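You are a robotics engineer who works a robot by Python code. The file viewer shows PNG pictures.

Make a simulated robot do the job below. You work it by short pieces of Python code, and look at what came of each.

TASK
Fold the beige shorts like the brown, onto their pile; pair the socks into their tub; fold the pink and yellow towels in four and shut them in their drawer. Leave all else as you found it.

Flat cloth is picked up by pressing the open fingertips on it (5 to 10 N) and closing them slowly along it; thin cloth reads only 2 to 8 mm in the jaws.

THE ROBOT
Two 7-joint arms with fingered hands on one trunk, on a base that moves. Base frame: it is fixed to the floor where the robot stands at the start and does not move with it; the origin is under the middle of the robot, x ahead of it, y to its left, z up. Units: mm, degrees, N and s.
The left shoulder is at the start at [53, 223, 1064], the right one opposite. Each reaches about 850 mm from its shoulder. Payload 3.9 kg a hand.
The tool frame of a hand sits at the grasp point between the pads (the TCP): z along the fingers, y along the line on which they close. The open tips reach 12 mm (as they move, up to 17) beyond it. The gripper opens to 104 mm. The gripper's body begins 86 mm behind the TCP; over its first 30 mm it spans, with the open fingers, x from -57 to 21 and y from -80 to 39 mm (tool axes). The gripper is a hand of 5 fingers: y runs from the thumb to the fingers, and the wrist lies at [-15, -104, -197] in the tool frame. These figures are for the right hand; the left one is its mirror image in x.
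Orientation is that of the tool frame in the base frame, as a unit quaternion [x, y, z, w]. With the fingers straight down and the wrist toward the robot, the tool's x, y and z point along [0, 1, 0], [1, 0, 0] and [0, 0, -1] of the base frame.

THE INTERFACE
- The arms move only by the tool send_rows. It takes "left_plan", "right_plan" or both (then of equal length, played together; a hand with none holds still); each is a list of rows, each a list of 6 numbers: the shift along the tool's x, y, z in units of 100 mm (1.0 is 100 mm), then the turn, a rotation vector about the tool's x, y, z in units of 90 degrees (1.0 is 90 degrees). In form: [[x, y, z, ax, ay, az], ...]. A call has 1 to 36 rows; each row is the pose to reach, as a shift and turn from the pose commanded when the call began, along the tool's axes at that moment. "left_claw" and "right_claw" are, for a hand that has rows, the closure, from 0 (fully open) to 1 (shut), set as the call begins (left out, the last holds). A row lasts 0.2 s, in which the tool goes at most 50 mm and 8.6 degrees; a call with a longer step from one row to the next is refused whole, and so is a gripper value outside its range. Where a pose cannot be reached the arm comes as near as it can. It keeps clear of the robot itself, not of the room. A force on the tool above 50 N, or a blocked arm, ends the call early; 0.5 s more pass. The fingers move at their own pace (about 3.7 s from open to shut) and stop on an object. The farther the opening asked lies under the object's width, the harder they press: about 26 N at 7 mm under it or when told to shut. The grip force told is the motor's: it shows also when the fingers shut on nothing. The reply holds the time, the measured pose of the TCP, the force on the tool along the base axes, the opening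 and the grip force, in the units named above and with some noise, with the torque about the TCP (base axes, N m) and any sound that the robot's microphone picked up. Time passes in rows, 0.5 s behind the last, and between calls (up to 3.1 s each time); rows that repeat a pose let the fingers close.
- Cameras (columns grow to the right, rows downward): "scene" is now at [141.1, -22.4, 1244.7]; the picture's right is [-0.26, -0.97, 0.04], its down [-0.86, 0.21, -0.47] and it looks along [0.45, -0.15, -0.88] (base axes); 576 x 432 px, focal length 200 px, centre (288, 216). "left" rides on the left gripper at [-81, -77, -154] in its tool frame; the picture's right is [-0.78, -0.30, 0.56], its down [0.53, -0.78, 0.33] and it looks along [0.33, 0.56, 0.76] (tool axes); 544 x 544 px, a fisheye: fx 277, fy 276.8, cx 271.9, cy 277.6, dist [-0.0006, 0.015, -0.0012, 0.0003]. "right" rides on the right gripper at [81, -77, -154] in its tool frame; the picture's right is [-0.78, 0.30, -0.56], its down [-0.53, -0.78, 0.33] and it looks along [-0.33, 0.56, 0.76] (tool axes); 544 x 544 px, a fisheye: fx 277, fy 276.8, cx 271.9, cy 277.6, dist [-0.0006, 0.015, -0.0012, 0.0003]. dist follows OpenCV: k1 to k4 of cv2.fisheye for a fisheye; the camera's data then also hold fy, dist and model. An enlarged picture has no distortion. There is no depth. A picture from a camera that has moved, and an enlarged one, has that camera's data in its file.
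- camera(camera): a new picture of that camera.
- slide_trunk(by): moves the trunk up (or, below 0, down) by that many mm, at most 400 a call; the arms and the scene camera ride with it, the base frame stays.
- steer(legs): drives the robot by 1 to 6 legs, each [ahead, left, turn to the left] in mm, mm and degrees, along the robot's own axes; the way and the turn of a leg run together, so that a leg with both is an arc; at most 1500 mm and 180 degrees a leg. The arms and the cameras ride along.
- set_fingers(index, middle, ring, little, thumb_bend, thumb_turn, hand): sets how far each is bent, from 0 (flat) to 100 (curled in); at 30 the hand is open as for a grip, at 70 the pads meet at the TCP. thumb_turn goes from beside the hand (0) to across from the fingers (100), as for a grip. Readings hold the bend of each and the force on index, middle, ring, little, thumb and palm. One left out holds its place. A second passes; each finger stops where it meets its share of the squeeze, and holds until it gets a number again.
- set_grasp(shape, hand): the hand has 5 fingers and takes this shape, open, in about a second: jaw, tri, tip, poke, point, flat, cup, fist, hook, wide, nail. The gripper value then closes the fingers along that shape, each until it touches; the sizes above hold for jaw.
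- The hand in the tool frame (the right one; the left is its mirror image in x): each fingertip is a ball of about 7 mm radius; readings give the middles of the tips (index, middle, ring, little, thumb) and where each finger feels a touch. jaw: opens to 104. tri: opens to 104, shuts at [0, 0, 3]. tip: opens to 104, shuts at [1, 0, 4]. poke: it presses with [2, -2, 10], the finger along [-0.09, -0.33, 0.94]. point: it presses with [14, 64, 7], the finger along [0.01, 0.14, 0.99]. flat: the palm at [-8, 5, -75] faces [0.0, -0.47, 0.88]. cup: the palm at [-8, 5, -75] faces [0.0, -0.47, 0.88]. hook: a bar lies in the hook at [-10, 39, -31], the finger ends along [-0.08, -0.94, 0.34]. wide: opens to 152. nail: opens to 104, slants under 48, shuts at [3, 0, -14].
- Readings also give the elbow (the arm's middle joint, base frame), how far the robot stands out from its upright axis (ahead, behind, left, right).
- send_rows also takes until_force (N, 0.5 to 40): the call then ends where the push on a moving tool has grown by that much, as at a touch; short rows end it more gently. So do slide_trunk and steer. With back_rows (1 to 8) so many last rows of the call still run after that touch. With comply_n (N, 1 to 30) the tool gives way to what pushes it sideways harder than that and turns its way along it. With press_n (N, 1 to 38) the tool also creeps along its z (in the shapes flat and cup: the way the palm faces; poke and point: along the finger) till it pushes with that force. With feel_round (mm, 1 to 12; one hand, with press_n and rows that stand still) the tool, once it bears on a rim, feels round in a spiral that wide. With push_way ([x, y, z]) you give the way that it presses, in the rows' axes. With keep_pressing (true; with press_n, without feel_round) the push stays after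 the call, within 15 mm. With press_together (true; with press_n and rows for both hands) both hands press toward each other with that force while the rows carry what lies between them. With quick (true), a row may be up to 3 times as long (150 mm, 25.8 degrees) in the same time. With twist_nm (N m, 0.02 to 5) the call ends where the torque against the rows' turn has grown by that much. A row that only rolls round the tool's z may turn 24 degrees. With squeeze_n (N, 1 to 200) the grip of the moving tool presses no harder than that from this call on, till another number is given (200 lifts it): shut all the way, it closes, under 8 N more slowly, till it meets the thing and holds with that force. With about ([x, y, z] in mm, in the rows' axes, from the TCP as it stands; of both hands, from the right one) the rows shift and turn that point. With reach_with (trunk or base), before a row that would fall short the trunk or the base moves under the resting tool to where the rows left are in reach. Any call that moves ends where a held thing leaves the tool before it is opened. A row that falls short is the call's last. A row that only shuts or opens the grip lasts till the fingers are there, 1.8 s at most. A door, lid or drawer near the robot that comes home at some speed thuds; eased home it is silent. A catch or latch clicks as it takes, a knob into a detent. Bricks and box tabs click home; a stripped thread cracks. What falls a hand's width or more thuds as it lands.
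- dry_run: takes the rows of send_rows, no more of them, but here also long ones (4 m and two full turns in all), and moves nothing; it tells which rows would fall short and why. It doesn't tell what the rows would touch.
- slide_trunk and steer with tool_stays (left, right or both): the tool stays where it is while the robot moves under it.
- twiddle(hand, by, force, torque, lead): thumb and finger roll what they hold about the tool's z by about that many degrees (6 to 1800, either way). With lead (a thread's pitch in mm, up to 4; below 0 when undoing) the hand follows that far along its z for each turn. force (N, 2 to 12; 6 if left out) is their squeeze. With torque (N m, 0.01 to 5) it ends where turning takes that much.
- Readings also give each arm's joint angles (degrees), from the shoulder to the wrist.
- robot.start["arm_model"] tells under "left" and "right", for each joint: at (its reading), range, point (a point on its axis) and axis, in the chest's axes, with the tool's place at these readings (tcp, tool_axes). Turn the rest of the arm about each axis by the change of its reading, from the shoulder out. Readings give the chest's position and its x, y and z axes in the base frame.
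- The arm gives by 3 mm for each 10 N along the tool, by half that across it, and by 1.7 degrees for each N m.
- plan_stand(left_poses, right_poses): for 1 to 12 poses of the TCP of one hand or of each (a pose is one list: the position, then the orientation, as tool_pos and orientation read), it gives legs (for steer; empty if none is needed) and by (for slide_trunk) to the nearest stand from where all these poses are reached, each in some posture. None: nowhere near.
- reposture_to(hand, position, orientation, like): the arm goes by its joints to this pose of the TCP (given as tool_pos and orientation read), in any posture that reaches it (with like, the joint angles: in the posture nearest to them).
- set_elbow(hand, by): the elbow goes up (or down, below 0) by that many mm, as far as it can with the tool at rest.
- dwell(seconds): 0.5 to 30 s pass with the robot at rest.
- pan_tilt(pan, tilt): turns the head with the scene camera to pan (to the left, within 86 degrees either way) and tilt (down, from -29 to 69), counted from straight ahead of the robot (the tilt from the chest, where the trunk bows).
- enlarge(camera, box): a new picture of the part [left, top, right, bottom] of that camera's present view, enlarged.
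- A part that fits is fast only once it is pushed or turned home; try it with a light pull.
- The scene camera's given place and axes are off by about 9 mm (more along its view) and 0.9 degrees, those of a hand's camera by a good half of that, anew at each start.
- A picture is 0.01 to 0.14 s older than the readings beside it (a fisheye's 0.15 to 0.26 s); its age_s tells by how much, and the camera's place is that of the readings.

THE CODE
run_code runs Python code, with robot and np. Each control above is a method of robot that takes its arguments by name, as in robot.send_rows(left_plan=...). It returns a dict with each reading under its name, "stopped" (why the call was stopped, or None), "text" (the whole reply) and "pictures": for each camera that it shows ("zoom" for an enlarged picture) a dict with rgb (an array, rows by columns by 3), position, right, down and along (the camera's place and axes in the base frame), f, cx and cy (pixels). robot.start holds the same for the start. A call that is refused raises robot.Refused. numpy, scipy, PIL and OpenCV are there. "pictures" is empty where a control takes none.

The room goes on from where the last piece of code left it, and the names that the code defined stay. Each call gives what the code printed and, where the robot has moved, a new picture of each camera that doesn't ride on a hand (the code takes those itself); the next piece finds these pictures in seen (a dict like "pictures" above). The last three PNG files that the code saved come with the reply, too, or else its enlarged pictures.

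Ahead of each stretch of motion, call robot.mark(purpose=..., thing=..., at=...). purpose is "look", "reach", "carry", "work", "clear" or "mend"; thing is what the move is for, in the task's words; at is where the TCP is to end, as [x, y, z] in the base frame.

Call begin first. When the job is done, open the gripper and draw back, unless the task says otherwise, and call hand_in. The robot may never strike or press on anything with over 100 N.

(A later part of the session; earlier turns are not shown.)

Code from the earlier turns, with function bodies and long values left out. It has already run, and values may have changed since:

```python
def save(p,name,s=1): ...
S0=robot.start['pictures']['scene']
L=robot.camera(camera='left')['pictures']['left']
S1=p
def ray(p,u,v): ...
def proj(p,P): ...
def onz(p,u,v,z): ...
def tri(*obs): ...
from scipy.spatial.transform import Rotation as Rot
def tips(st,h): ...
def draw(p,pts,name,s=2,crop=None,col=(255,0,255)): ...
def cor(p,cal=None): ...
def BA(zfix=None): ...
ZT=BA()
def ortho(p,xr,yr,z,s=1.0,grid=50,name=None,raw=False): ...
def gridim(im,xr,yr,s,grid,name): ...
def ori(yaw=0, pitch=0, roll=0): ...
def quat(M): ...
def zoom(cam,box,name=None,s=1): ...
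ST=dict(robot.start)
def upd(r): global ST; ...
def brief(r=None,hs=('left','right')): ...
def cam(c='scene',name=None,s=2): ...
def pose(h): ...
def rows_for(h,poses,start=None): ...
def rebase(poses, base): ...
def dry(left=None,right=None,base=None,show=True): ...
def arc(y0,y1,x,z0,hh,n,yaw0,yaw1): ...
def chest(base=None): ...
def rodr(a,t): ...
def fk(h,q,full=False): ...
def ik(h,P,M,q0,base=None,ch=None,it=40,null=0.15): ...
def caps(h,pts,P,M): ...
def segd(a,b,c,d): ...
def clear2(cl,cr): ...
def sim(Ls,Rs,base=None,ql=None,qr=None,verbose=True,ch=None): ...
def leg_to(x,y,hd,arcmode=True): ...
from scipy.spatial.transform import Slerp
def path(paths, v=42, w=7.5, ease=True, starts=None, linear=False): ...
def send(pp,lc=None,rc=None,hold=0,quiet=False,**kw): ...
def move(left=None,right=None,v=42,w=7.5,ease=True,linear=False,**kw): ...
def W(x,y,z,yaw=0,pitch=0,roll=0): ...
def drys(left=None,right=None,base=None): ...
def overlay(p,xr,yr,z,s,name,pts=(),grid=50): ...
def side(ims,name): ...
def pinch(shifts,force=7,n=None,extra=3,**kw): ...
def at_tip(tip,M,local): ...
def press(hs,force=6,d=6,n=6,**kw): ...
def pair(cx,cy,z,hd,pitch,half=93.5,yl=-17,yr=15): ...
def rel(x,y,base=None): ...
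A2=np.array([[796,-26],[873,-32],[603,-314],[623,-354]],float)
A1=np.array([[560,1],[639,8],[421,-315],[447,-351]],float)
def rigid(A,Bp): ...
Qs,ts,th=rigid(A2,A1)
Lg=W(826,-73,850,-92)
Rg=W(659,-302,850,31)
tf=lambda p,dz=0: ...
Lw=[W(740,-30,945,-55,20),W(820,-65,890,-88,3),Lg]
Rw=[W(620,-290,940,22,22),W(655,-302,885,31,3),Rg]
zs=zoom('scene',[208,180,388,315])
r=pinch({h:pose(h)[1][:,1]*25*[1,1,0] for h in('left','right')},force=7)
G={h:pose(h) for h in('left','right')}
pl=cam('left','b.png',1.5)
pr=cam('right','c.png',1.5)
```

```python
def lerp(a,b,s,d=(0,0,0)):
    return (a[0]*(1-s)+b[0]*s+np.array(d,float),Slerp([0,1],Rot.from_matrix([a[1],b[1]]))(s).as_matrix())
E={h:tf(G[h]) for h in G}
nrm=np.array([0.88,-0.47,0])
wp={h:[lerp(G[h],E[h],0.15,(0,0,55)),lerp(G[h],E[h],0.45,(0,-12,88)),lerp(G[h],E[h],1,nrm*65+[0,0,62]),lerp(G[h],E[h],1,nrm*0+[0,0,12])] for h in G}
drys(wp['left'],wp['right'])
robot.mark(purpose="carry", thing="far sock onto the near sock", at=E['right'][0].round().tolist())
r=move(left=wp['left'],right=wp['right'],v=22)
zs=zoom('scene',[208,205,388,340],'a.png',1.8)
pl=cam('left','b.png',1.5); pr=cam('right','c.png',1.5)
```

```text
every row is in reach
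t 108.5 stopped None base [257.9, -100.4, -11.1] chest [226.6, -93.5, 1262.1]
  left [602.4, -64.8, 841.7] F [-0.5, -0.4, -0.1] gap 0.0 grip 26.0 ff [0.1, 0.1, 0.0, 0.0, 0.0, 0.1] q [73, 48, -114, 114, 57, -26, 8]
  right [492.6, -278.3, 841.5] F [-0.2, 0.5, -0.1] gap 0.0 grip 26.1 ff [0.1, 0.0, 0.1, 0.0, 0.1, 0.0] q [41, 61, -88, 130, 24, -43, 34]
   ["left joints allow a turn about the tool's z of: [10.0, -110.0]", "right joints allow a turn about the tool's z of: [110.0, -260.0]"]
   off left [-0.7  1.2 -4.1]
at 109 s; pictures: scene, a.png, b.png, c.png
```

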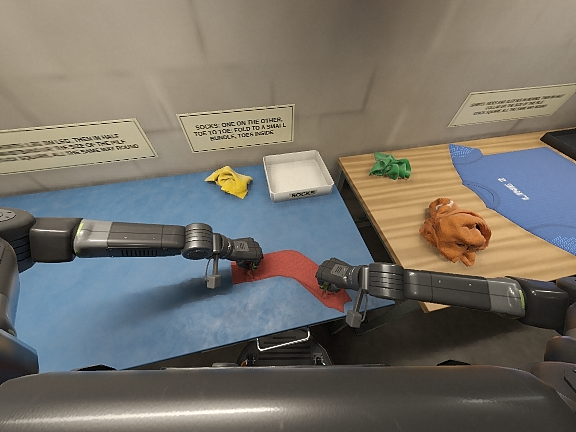

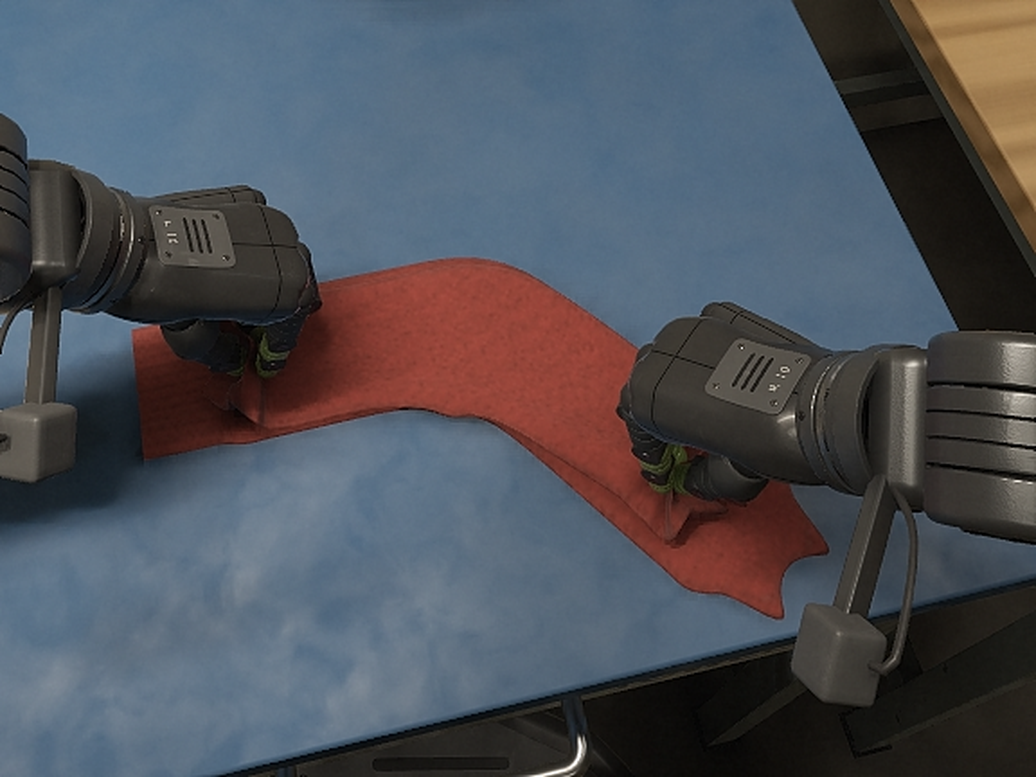

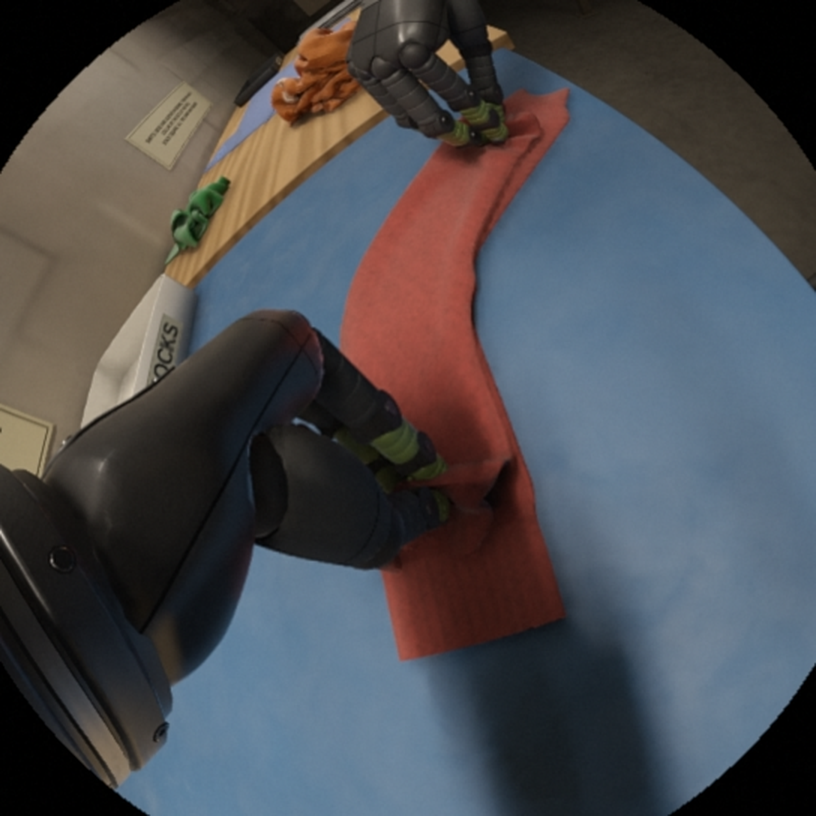

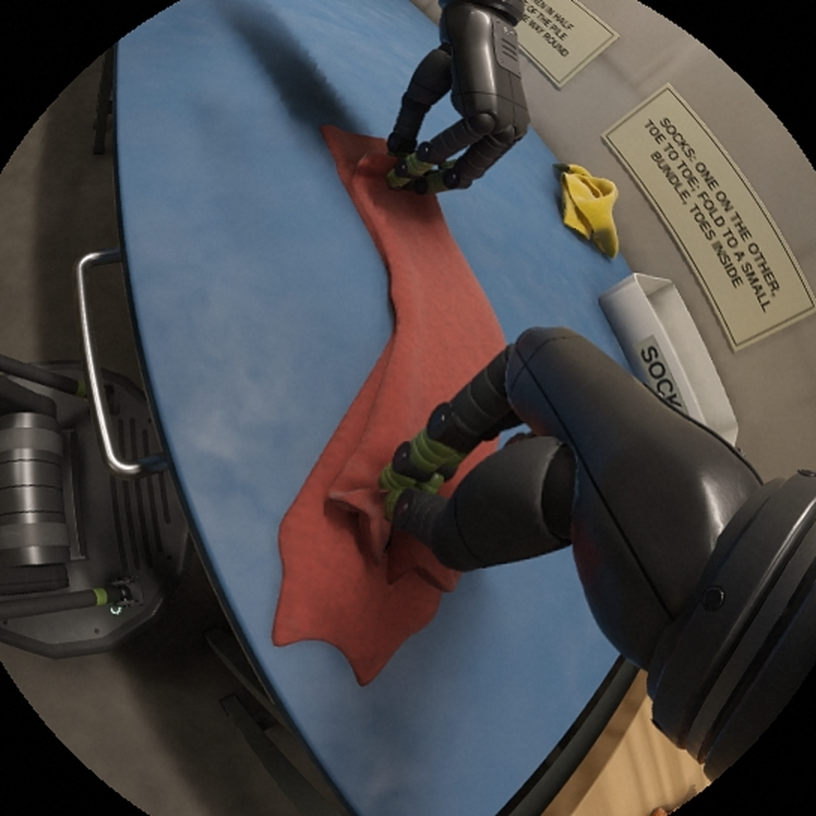

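```python
def unpinch(shifts,claw,force=4,n=10,extra=2):
    pp={}; a={}
    for h,s in shifts.items():
        P,M=pose(h); s=np.array(s,float)
        pp[h]=[(P+s*min(1,(i+1)/n),M) for i in range(n+extra)]
        a['lc' if h=='left' else 'rc']=claw
    return send(pp,press_n=force,**a)
robot.mark(purpose="clear", thing="upper sock: lay down and let go", at=[473,-294,835])
r=press(['left','right'],4,4,4)
r=unpinch({h:-pose(h)[1][:,1]*27*[1,1,0] for h in('left','right')},0.46)
pl=cam('left','b.png',1.5); pr=cam('right','c.png',1.5)
```

```text
t 109.9 stopped None base [258.0, -100.4, -11.1] chest [225.9, -93.1, 1262.2]
  left [602.6, -65.2, 836.0] F [-0.5, 0.8, 4.6] gap 0.0 grip 26.5 ff [0.0, 0.0, 0.0, 0.0, 0.1, 0.0] q [72, 48, -114, 113, 56, -26, 8]
  right [492.6, -277.7, 834.8] F [0.9, 0.0, 4.3] gap 0.0 grip 26.2 ff [0.0, 0.0, 0.1, 0.1, 0.1, 0.0] q [40, 60, -88, 129, 23, -42, 35]
   ['left_mean force: [-0.37, 0.77, 4.46]', 'right_mean force: [0.54, -0.03, 3.57]', "left joints allow a turn about the tool's z of: [10.0, -110.0]", "right joints allow a turn about the tool's z of: [110.0, -250.0]"]
t 112.7 stopped None base [258.0, -100.4, -11.1] chest [226.0, -93.2, 1262.1]
  left [598.1, -38.9, 834.9] F [-0.6, -3.1, 4.7] gap 31.4 grip 0.4 ff [0.0, 0.0, 0.0, 0.0, 0.0, 0.1] q [73, 52, -116, 114, 59, -23, 3]
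  right [473.1, -293.8, 833.4] F [2.1, 3.1, 5.4] gap 23.8 grip 0.8 ff [0.0, 0.1, 0.0, 0.1, 0.0, 0.0] q [38, 65, -88, 131, 20, -38, 35]
   ['left_mean force: [-0.83, -3.03, 4.51]', 'right_mean force: [2.12, 2.96, 5.24]', "left joints allow a turn about the tool's z of: [0.0, -110.0]", "right joints allow a turn about the tool's z of: [120.0, -260.0]"]
at 113 s; pictures: scene, b.png, c.png
```

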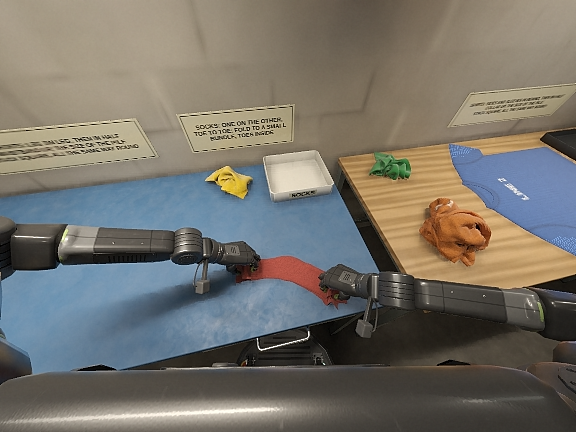

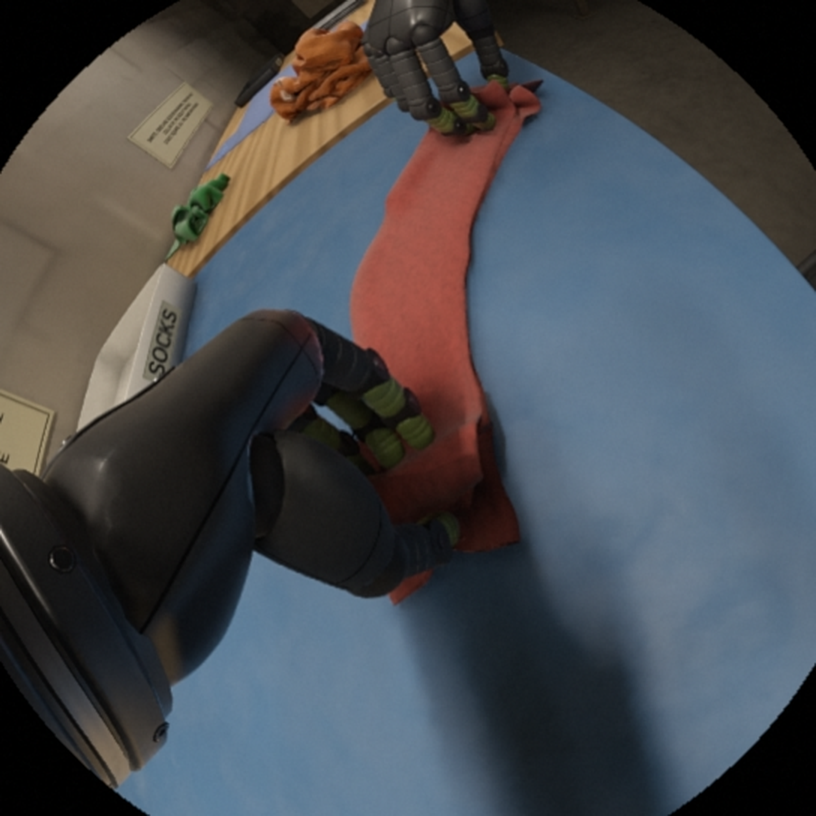

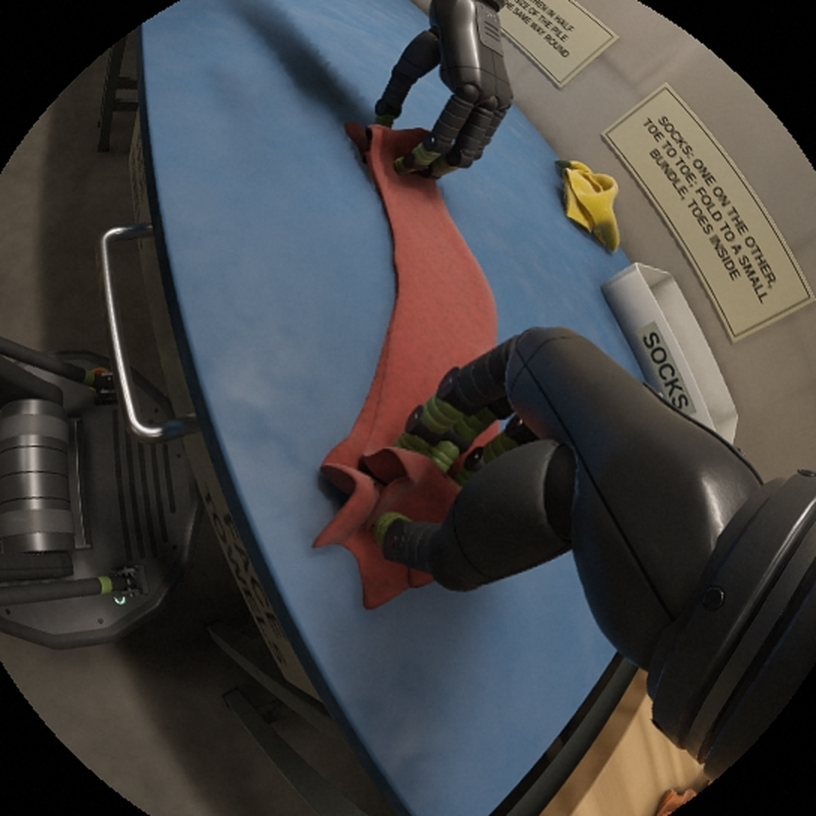

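```python
print(r['left_bend'],r['right_bend'],r['left_fingertips'],r['right_fingertips'])
robot.mark(purpose="clear", thing="socks", at=[560,-260,930])
Pl,Ml=pose('left'); Pr,Mr_=pose('right')
r=move(left=[(Pl+[0,0,35],Ml),W(620,70,950,-65)],right=[(Pr+[0,0,35],Mr_),W(545,-275,930,58)],lc=0.3,rc=0.3,v=25)
zs=zoom('scene',[208,205,388,340],'a.png',1.8)
pr=cam('right','c.png',1.5); pl=cam('left','b.png',1.5)
```

```text
[57.0, 58.0, 62.0, 62.0, 58.0, 100.0] [61.0, 59.0, 65.0, 65.0, 61.0, 100.0] [[-5.4, 23.1, 3.8], [10.3, 22.8, 3.6], [27.7, 18.0, 0.3], [43.4, 19.4, -12.7], [-0.1, -20.7, 1.5]] [[5.5, 20.0, 3.9], [-11.3, 22.1, 3.9], [-26.1, 13.9, 1.4], [-42.5, 16.4, -11.5], [0.1, -19.2, 3.5]]
t 115.4 stopped None base [257.9, -100.4, -11.1] chest [226.4, -92.5, 1262.1]
  left [620.0, 71.1, 948.6] F [-0.4, 0.0, -0.1] gap 71.2 grip 0.1 ff [0.0, 0.0, 0.1, 0.0, 0.0, 0.0] q [85, 80, -110, 129, 75, -35, -3]
  right [544.8, -275.8, 927.2] F [-0.3, 0.0, -0.4] gap 73.1 grip 0.1 ff [0.0, 0.1, 0.0, 0.0, 0.0, 0.0] q [62, 59, -87, 127, 65, -45, 1]
   ["left joints allow a turn about the tool's z of: [200.0, -140.0]", "right joints allow a turn about the tool's z of: [90.0, -200.0]"]
at 115 s; pictures: scene, a.png, c.png, b.png
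```

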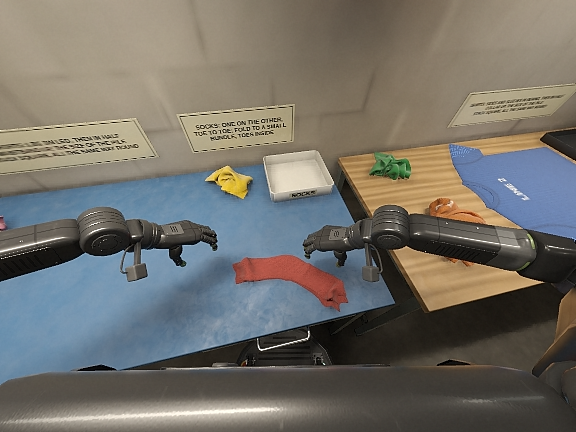

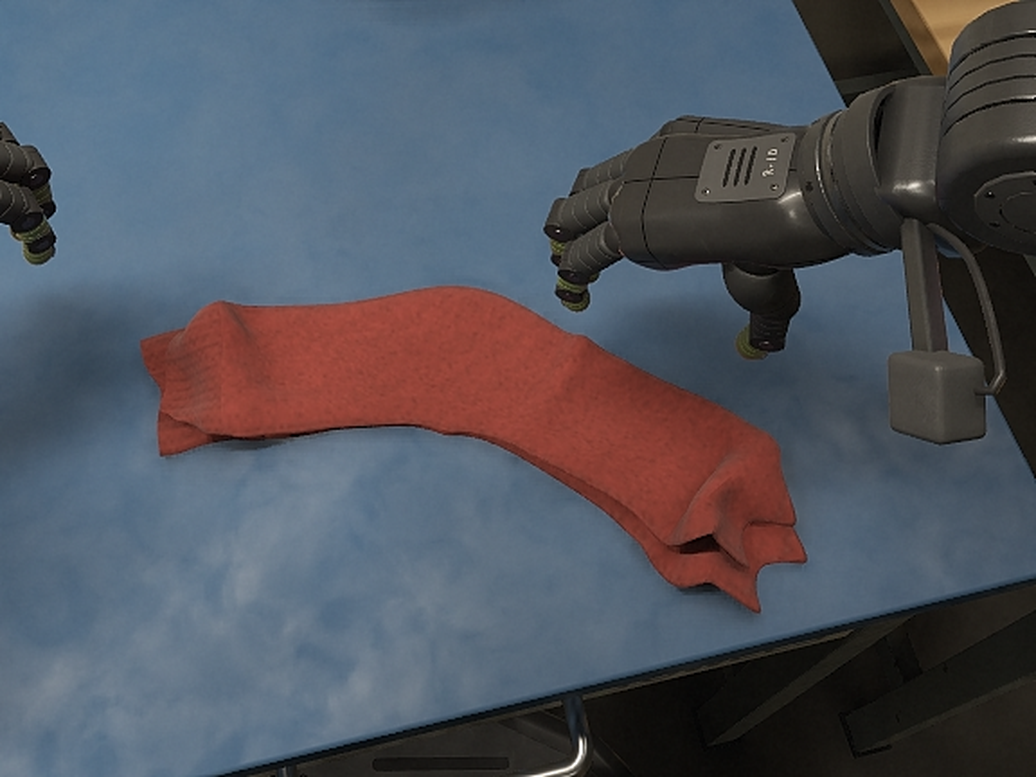

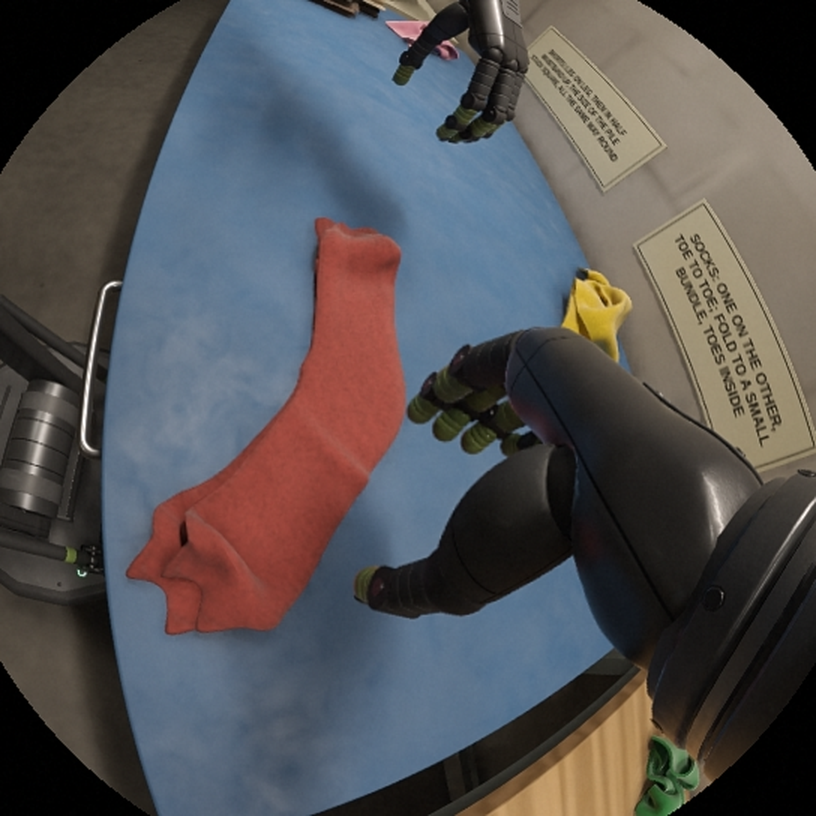

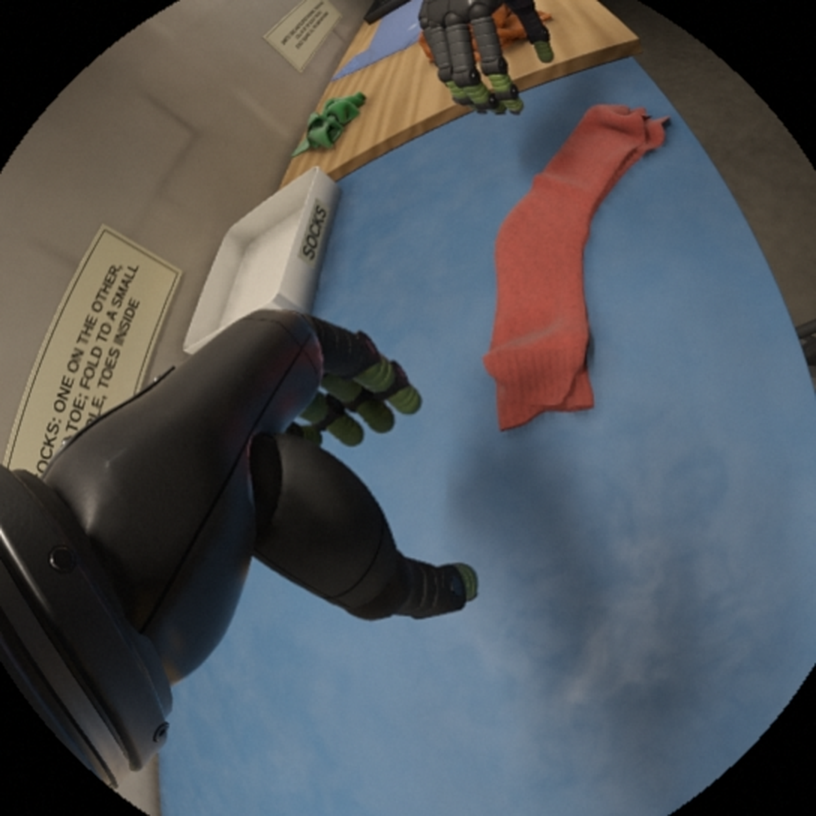

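```python
ortho(zs,(390,720),(-400,60),ZT+5,2.2,50,'a.png')
```

```text
at 115 s; pictures: a.png
```

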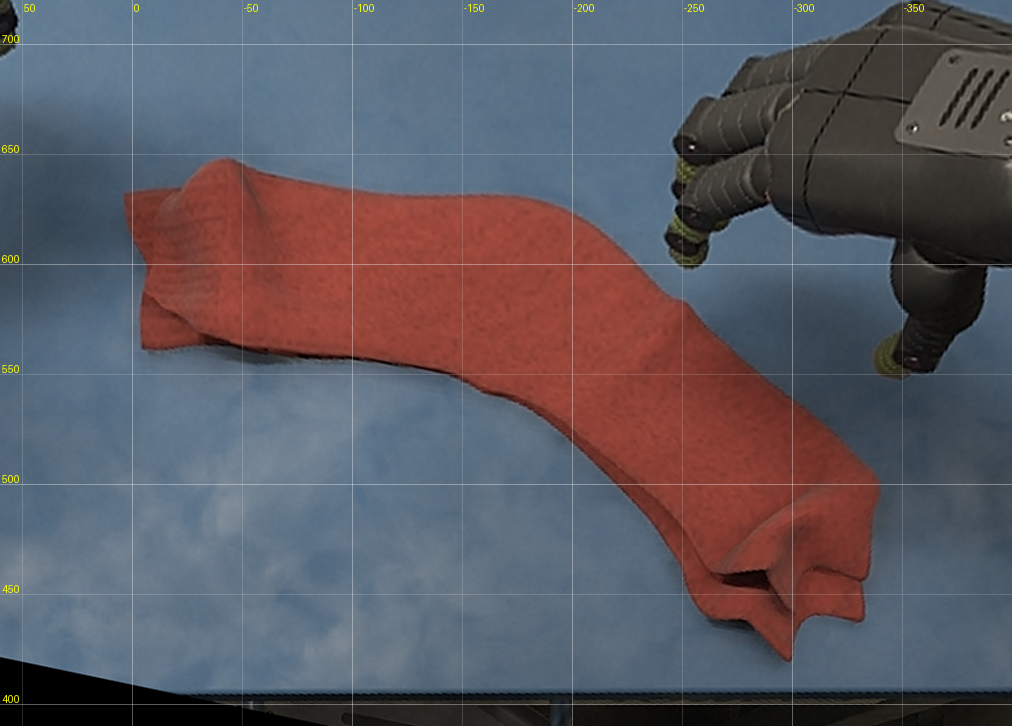

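```python
robot.mark(purpose="reach", thing="socks, at the heel", at=[564,-202,835])
r=move(right=[W(562,-208,880,60),W(564,-202,851,60)],rc=0.4,v=30)
r=press(['right'],7,9,5,rc=0.4)
robot.mark(purpose="work", thing="socks: fold in half at the heel", at=[600,-120,1022])
r=pinch({'right':[0,0,0]},force=8)
r=move(right=[W(572,-190,920,59),W(610,-110,1022,56,12)],v=28)
zs=zoom('scene',[208,170,388,305],'a.png',1.8)
pr=cam('right','c.png',1.5); pl=cam('left','b.png',1.5)
```

```text
t 117.3 stopped None base [257.9, -100.4, -11.1] chest [226.7, -92.2, 1262.8]
  right [564.0, -202.3, 850.1] F [-0.3, 0.2, -0.2] gap 62.2 grip 0.1 ff [0.0, 0.0, 0.0, 0.0, 0.0, 0.0] q [55, 42, -91, 115, 50, -43, 8]
   ["right joints allow a turn about the tool's z of: [100.0, -200.0]"]
t 118.8 stopped None base [257.9, -100.4, -11.1] chest [226.0, -92.0, 1262.8]
  right [564.3, -201.5, 833.0] F [-1.4, -0.7, 7.4] gap 62.2 grip 0.0 ff [0.0, 0.0, 0.0, 0.0, 0.1, 0.0] q [53, 42, -92, 113, 49, -41, 7]
   ['left_mean force: [-0.25, 0.24, 0.11]', 'right_mean force: [-0.85, -0.36, 4.86]', "right joints allow a turn about the tool's z of: [130.0, -200.0]"]
   off right [ 0.3  0.8 -8.1]
t 124.7 stopped None base [257.9, -100.4, -11.1] chest [226.0, -91.9, 1262.8]
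  right [564.3, -200.9, 833.6] F [-0.4, -0.4, 9.1] gap 0.0 grip 26.4 ff [0.1, 0.0, 0.0, 0.0, 0.0, 0.0] q [53, 42, -91, 113, 49, -41, 7]
   ['left_mean force: [-0.25, 0.22, 0.14]', 'right_mean force: [-0.95, -0.06, 7.86]', "right joints allow a turn about the tool's z of: [130.0, -200.0]"]
t 127.7 stopped None base [257.9, -100.4, -11.1] chest [227.1, -91.8, 1263.5]
  right [610.7, -111.7, 1017.4] F [-0.1, 0.0, -0.3] gap 0.0 grip 26.0 ff [0.0, 0.0, 0.0, 0.0, 0.0, 0.0] q [66, 32, -78, 122, 53, -54, 24]
   ["right joints allow a turn about the tool's z of: [130.0, -200.0]"]
   off right [ 0.7 -1.7 -4.6]
at 128 s; pictures: scene, a.png, c.png, b.png
```

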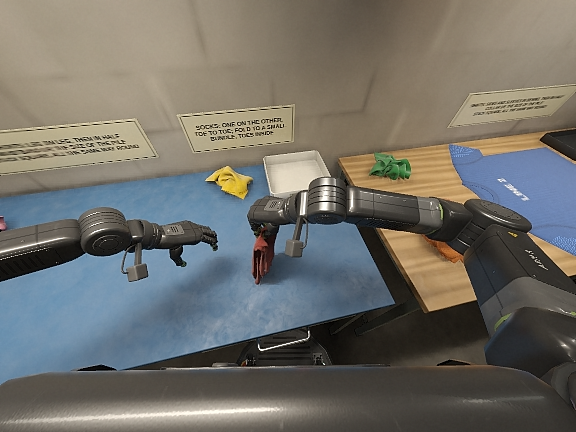

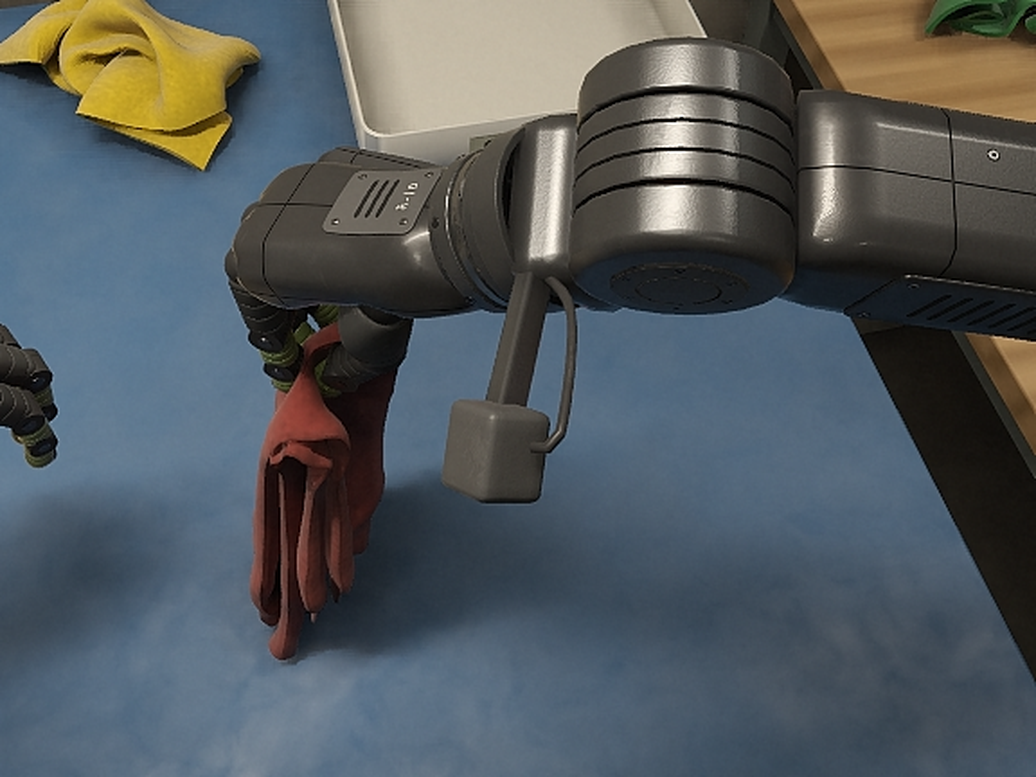

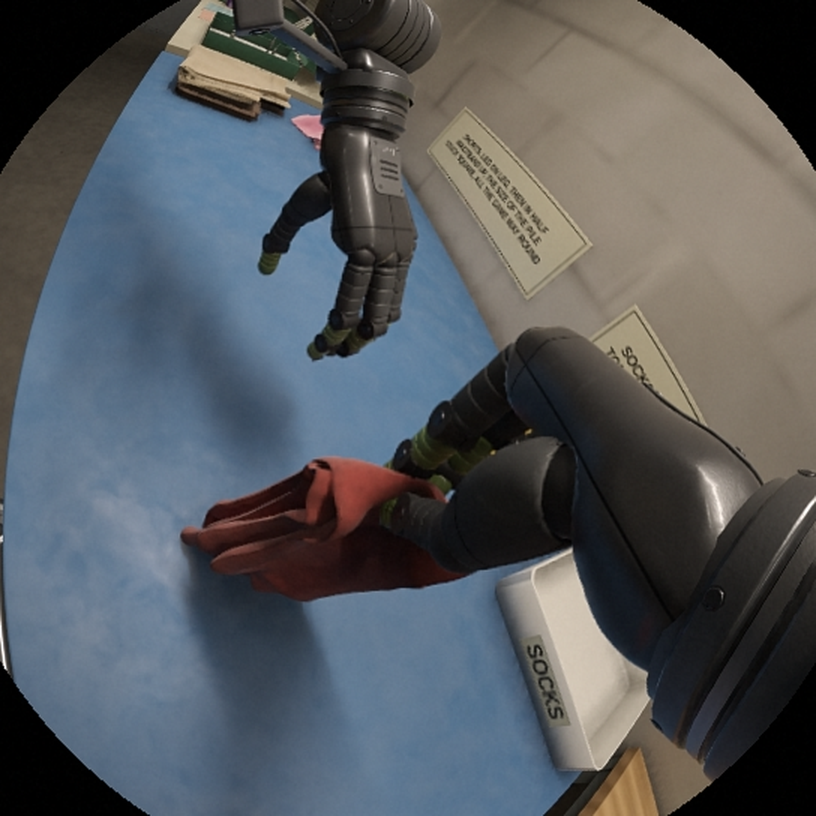

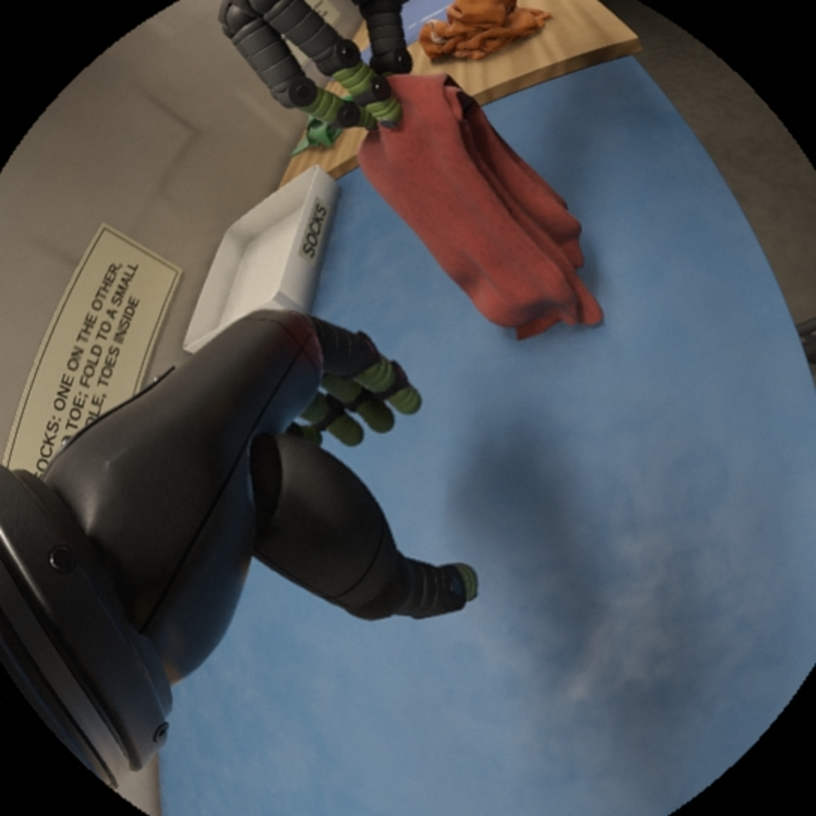

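```python
d=np.array([np.cos(np.radians(64)),np.sin(np.radians(64))]); e=np.array([560,-250])
def lp(s,z,pitch,yaw=56): return W(*(e+d*s),z,yaw,pitch)
wp=[lp(215,1028,15),lp(195,1002,18),lp(130,945,25),lp(55,882,33),lp(0,845,38)]
drys(None,wp); print(sim([pose('left')]*5,wp,verbose=False))
robot.mark(purpose="work", thing="socks: lay down folded in half", at=[560,-250,845])
r=move(right=wp,v=20)
zs=zoom('scene',[208,205,388,340],'a.png',1.8)
pr=cam('right','c.png',1.5); pl=cam('left','b.png',1.5)
```

```text
every row is in reach
(np.float64(0.0), np.float64(15.4), np.float64(79.0))
t 133.0 stopped None base [257.9, -100.4, -11.1] chest [226.1, -92.6, 1263.5]
  right [560.3, -248.3, 844.5] F [-0.2, 0.1, 1.3] gap 0.0 grip 25.9 ff [0.0, 0.1, 0.0, 0.1, 0.0, 0.1] q [42, 57, -96, 104, 34, 21, 12]
   ["right joints allow a turn about the tool's z of: [20.0, -230.0]"]
at 133 s; pictures: scene, a.png, c.png, b.png
```

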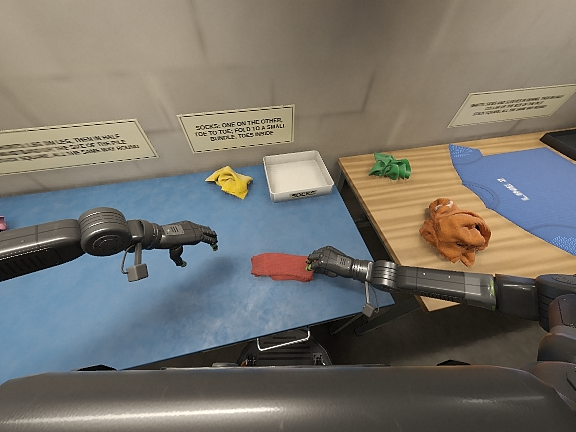

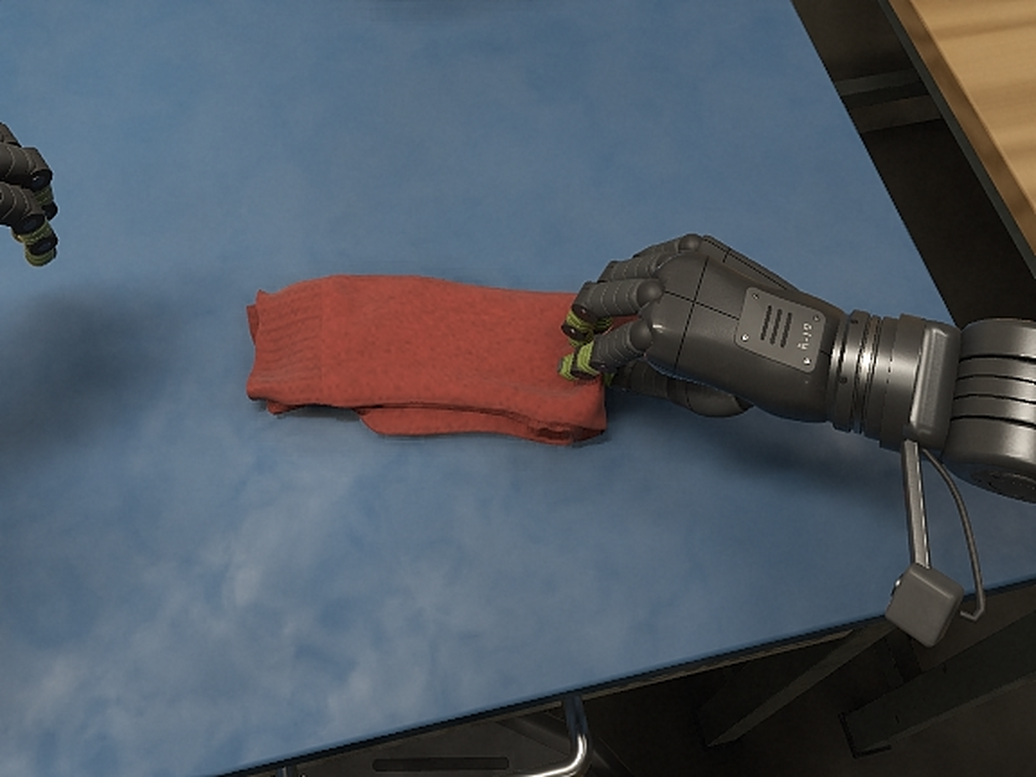

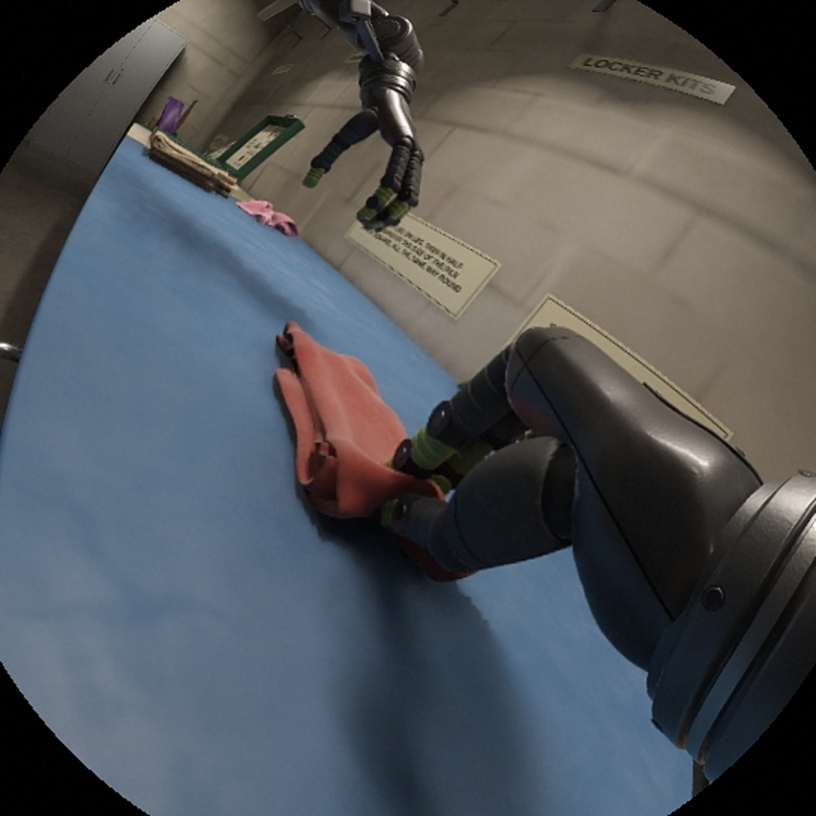

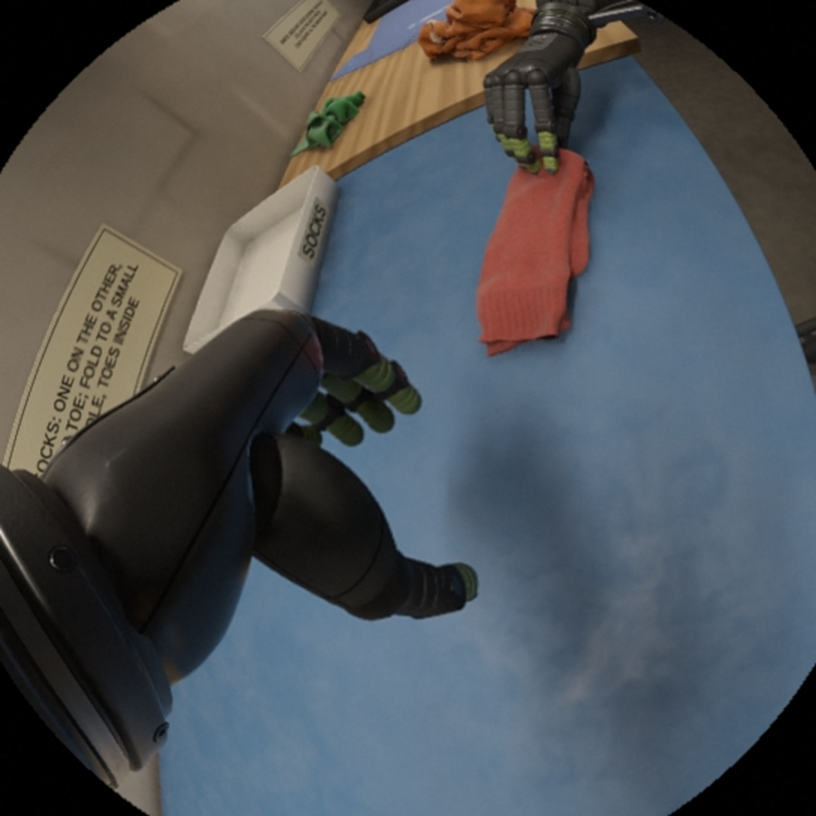

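```python
def release_slide(h,claw,half,n=7):
    P,M=pose(h); return [(P+M[:,1]*half*(i+1)/n,M) for i in range(n)]
robot.mark(purpose="clear", thing="socks", at=[545,-270,925])
op=release_slide('right',0.25,19,7)
P2,M2=op[-1]
pp=op+path({'right':[(P2+[-12,-20,22],M2),W(548,-262,925,64,12)]},v=22,starts={'right':op[-1]})['right']
r=send({'right':pp},rc=0.25)
zs=zoom('scene',[228,220,368,325]); ortho(zs,(470,720),(-320,-20),ZT+15,3,50,'a.png')
pr=cam('right','c.png',1.5); pl=cam('left','b.png',1.5)
```

```text
t 136.5 stopped None base [257.9, -100.4, -11.1] chest [226.6, -92.6, 1263.5]
  right [548.5, -262.8, 924.8] F [-0.2, 0.3, -0.2] gap 76.6 grip 0.0 ff [0.1, 0.0, 0.1, 0.0, 0.1, 0.0] q [101, 51, -140, 124, 34, -4, 37]
   ["right joints allow a turn about the tool's z of: [150.0, -10.0]"]
at 137 s; pictures: scene, a.png, c.png, b.png
```

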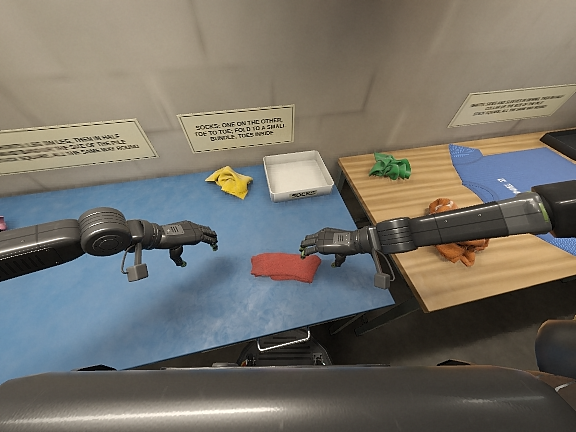

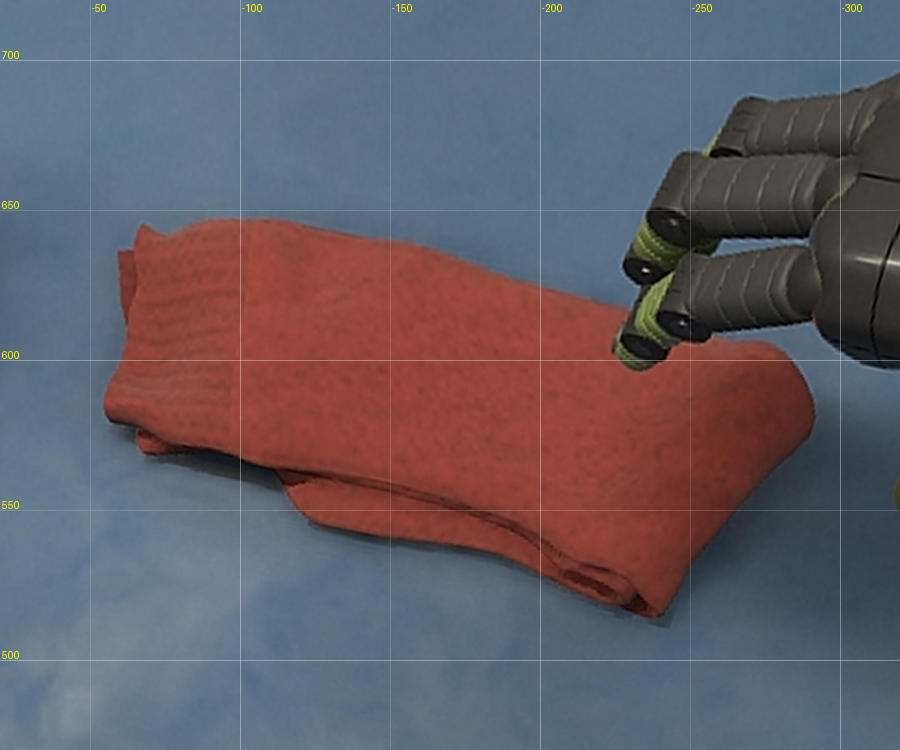

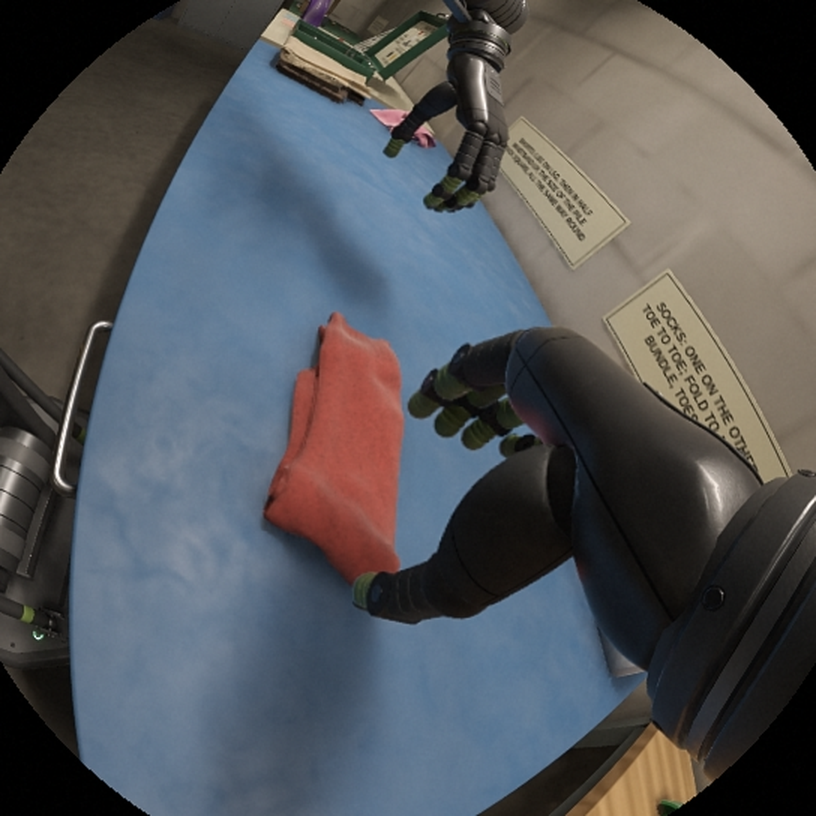

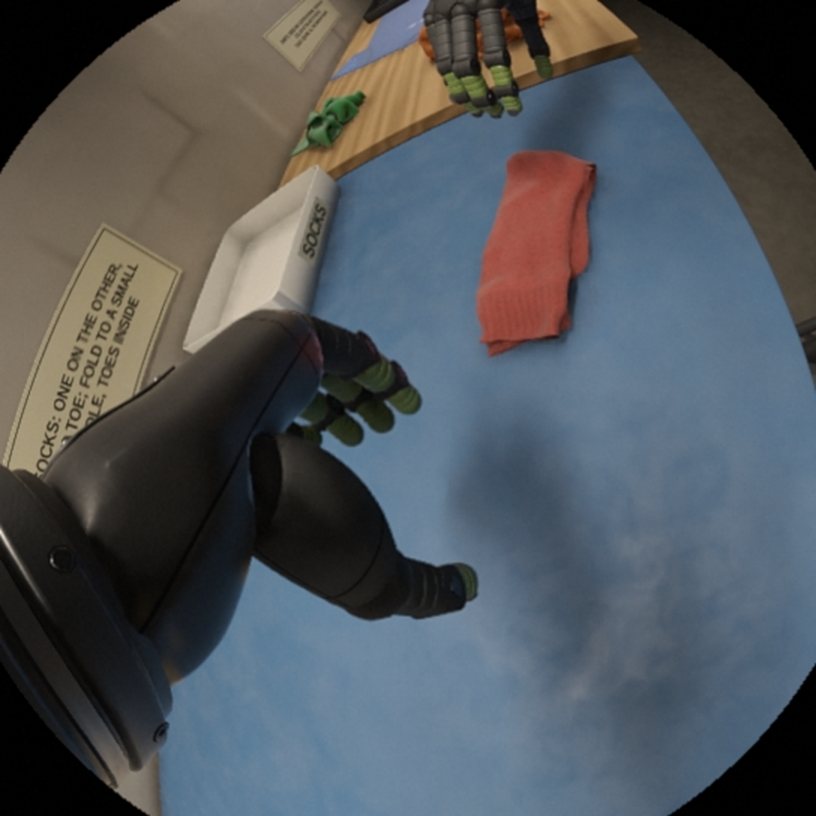

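```python
wp=[W(580,-180,890,74,3),W(582,-166,858,76)]
drys(None,wp+[W(582,-166,836,76),W(620,-200,1000,50,15)])
for X in(1000,1050,1100):
  for yc in(-200,-100):
    r=robot.plan_stand(left_poses=[[X,yc+150,900]+quat(ori(0))],right_poses=[[X,yc-150,900]+quat(ori(0))])
    lg=r['legs']
    print(X,yc,lg,r['by'], None if not lg else np.round(rel(lg[0][0],lg[0][1])))
zt=zoom('scene',[250,140,350,215],'a.png',1.6)
print(tri((cor(S1),683/2,402/2),(cor(S0),528/2,137/2),(cor(L),770/2,66/2)))
```

```text
every row is in reach
1000 -200 [[150.0, 75.0, 0.0]] 0.0 [420. -56.]
1000 -100 [[150.0, 75.0, 0.0], [0.0, 0.0, 15.0]] 0.0 [420. -56.]
1050 -200 [[150.0, 0.0, 0.0]] 0.0 [ 405. -129.]
1050 -100 [[150.0, 75.0, 0.0]] 0.0 [420. -56.]
1100 -200 None None None
1100 -100 None None None
(array([ 842.1, -155.8,  898.5]), [6.4, 3.6, 3.8])
at 137 s; pictures: scene, a.png
```

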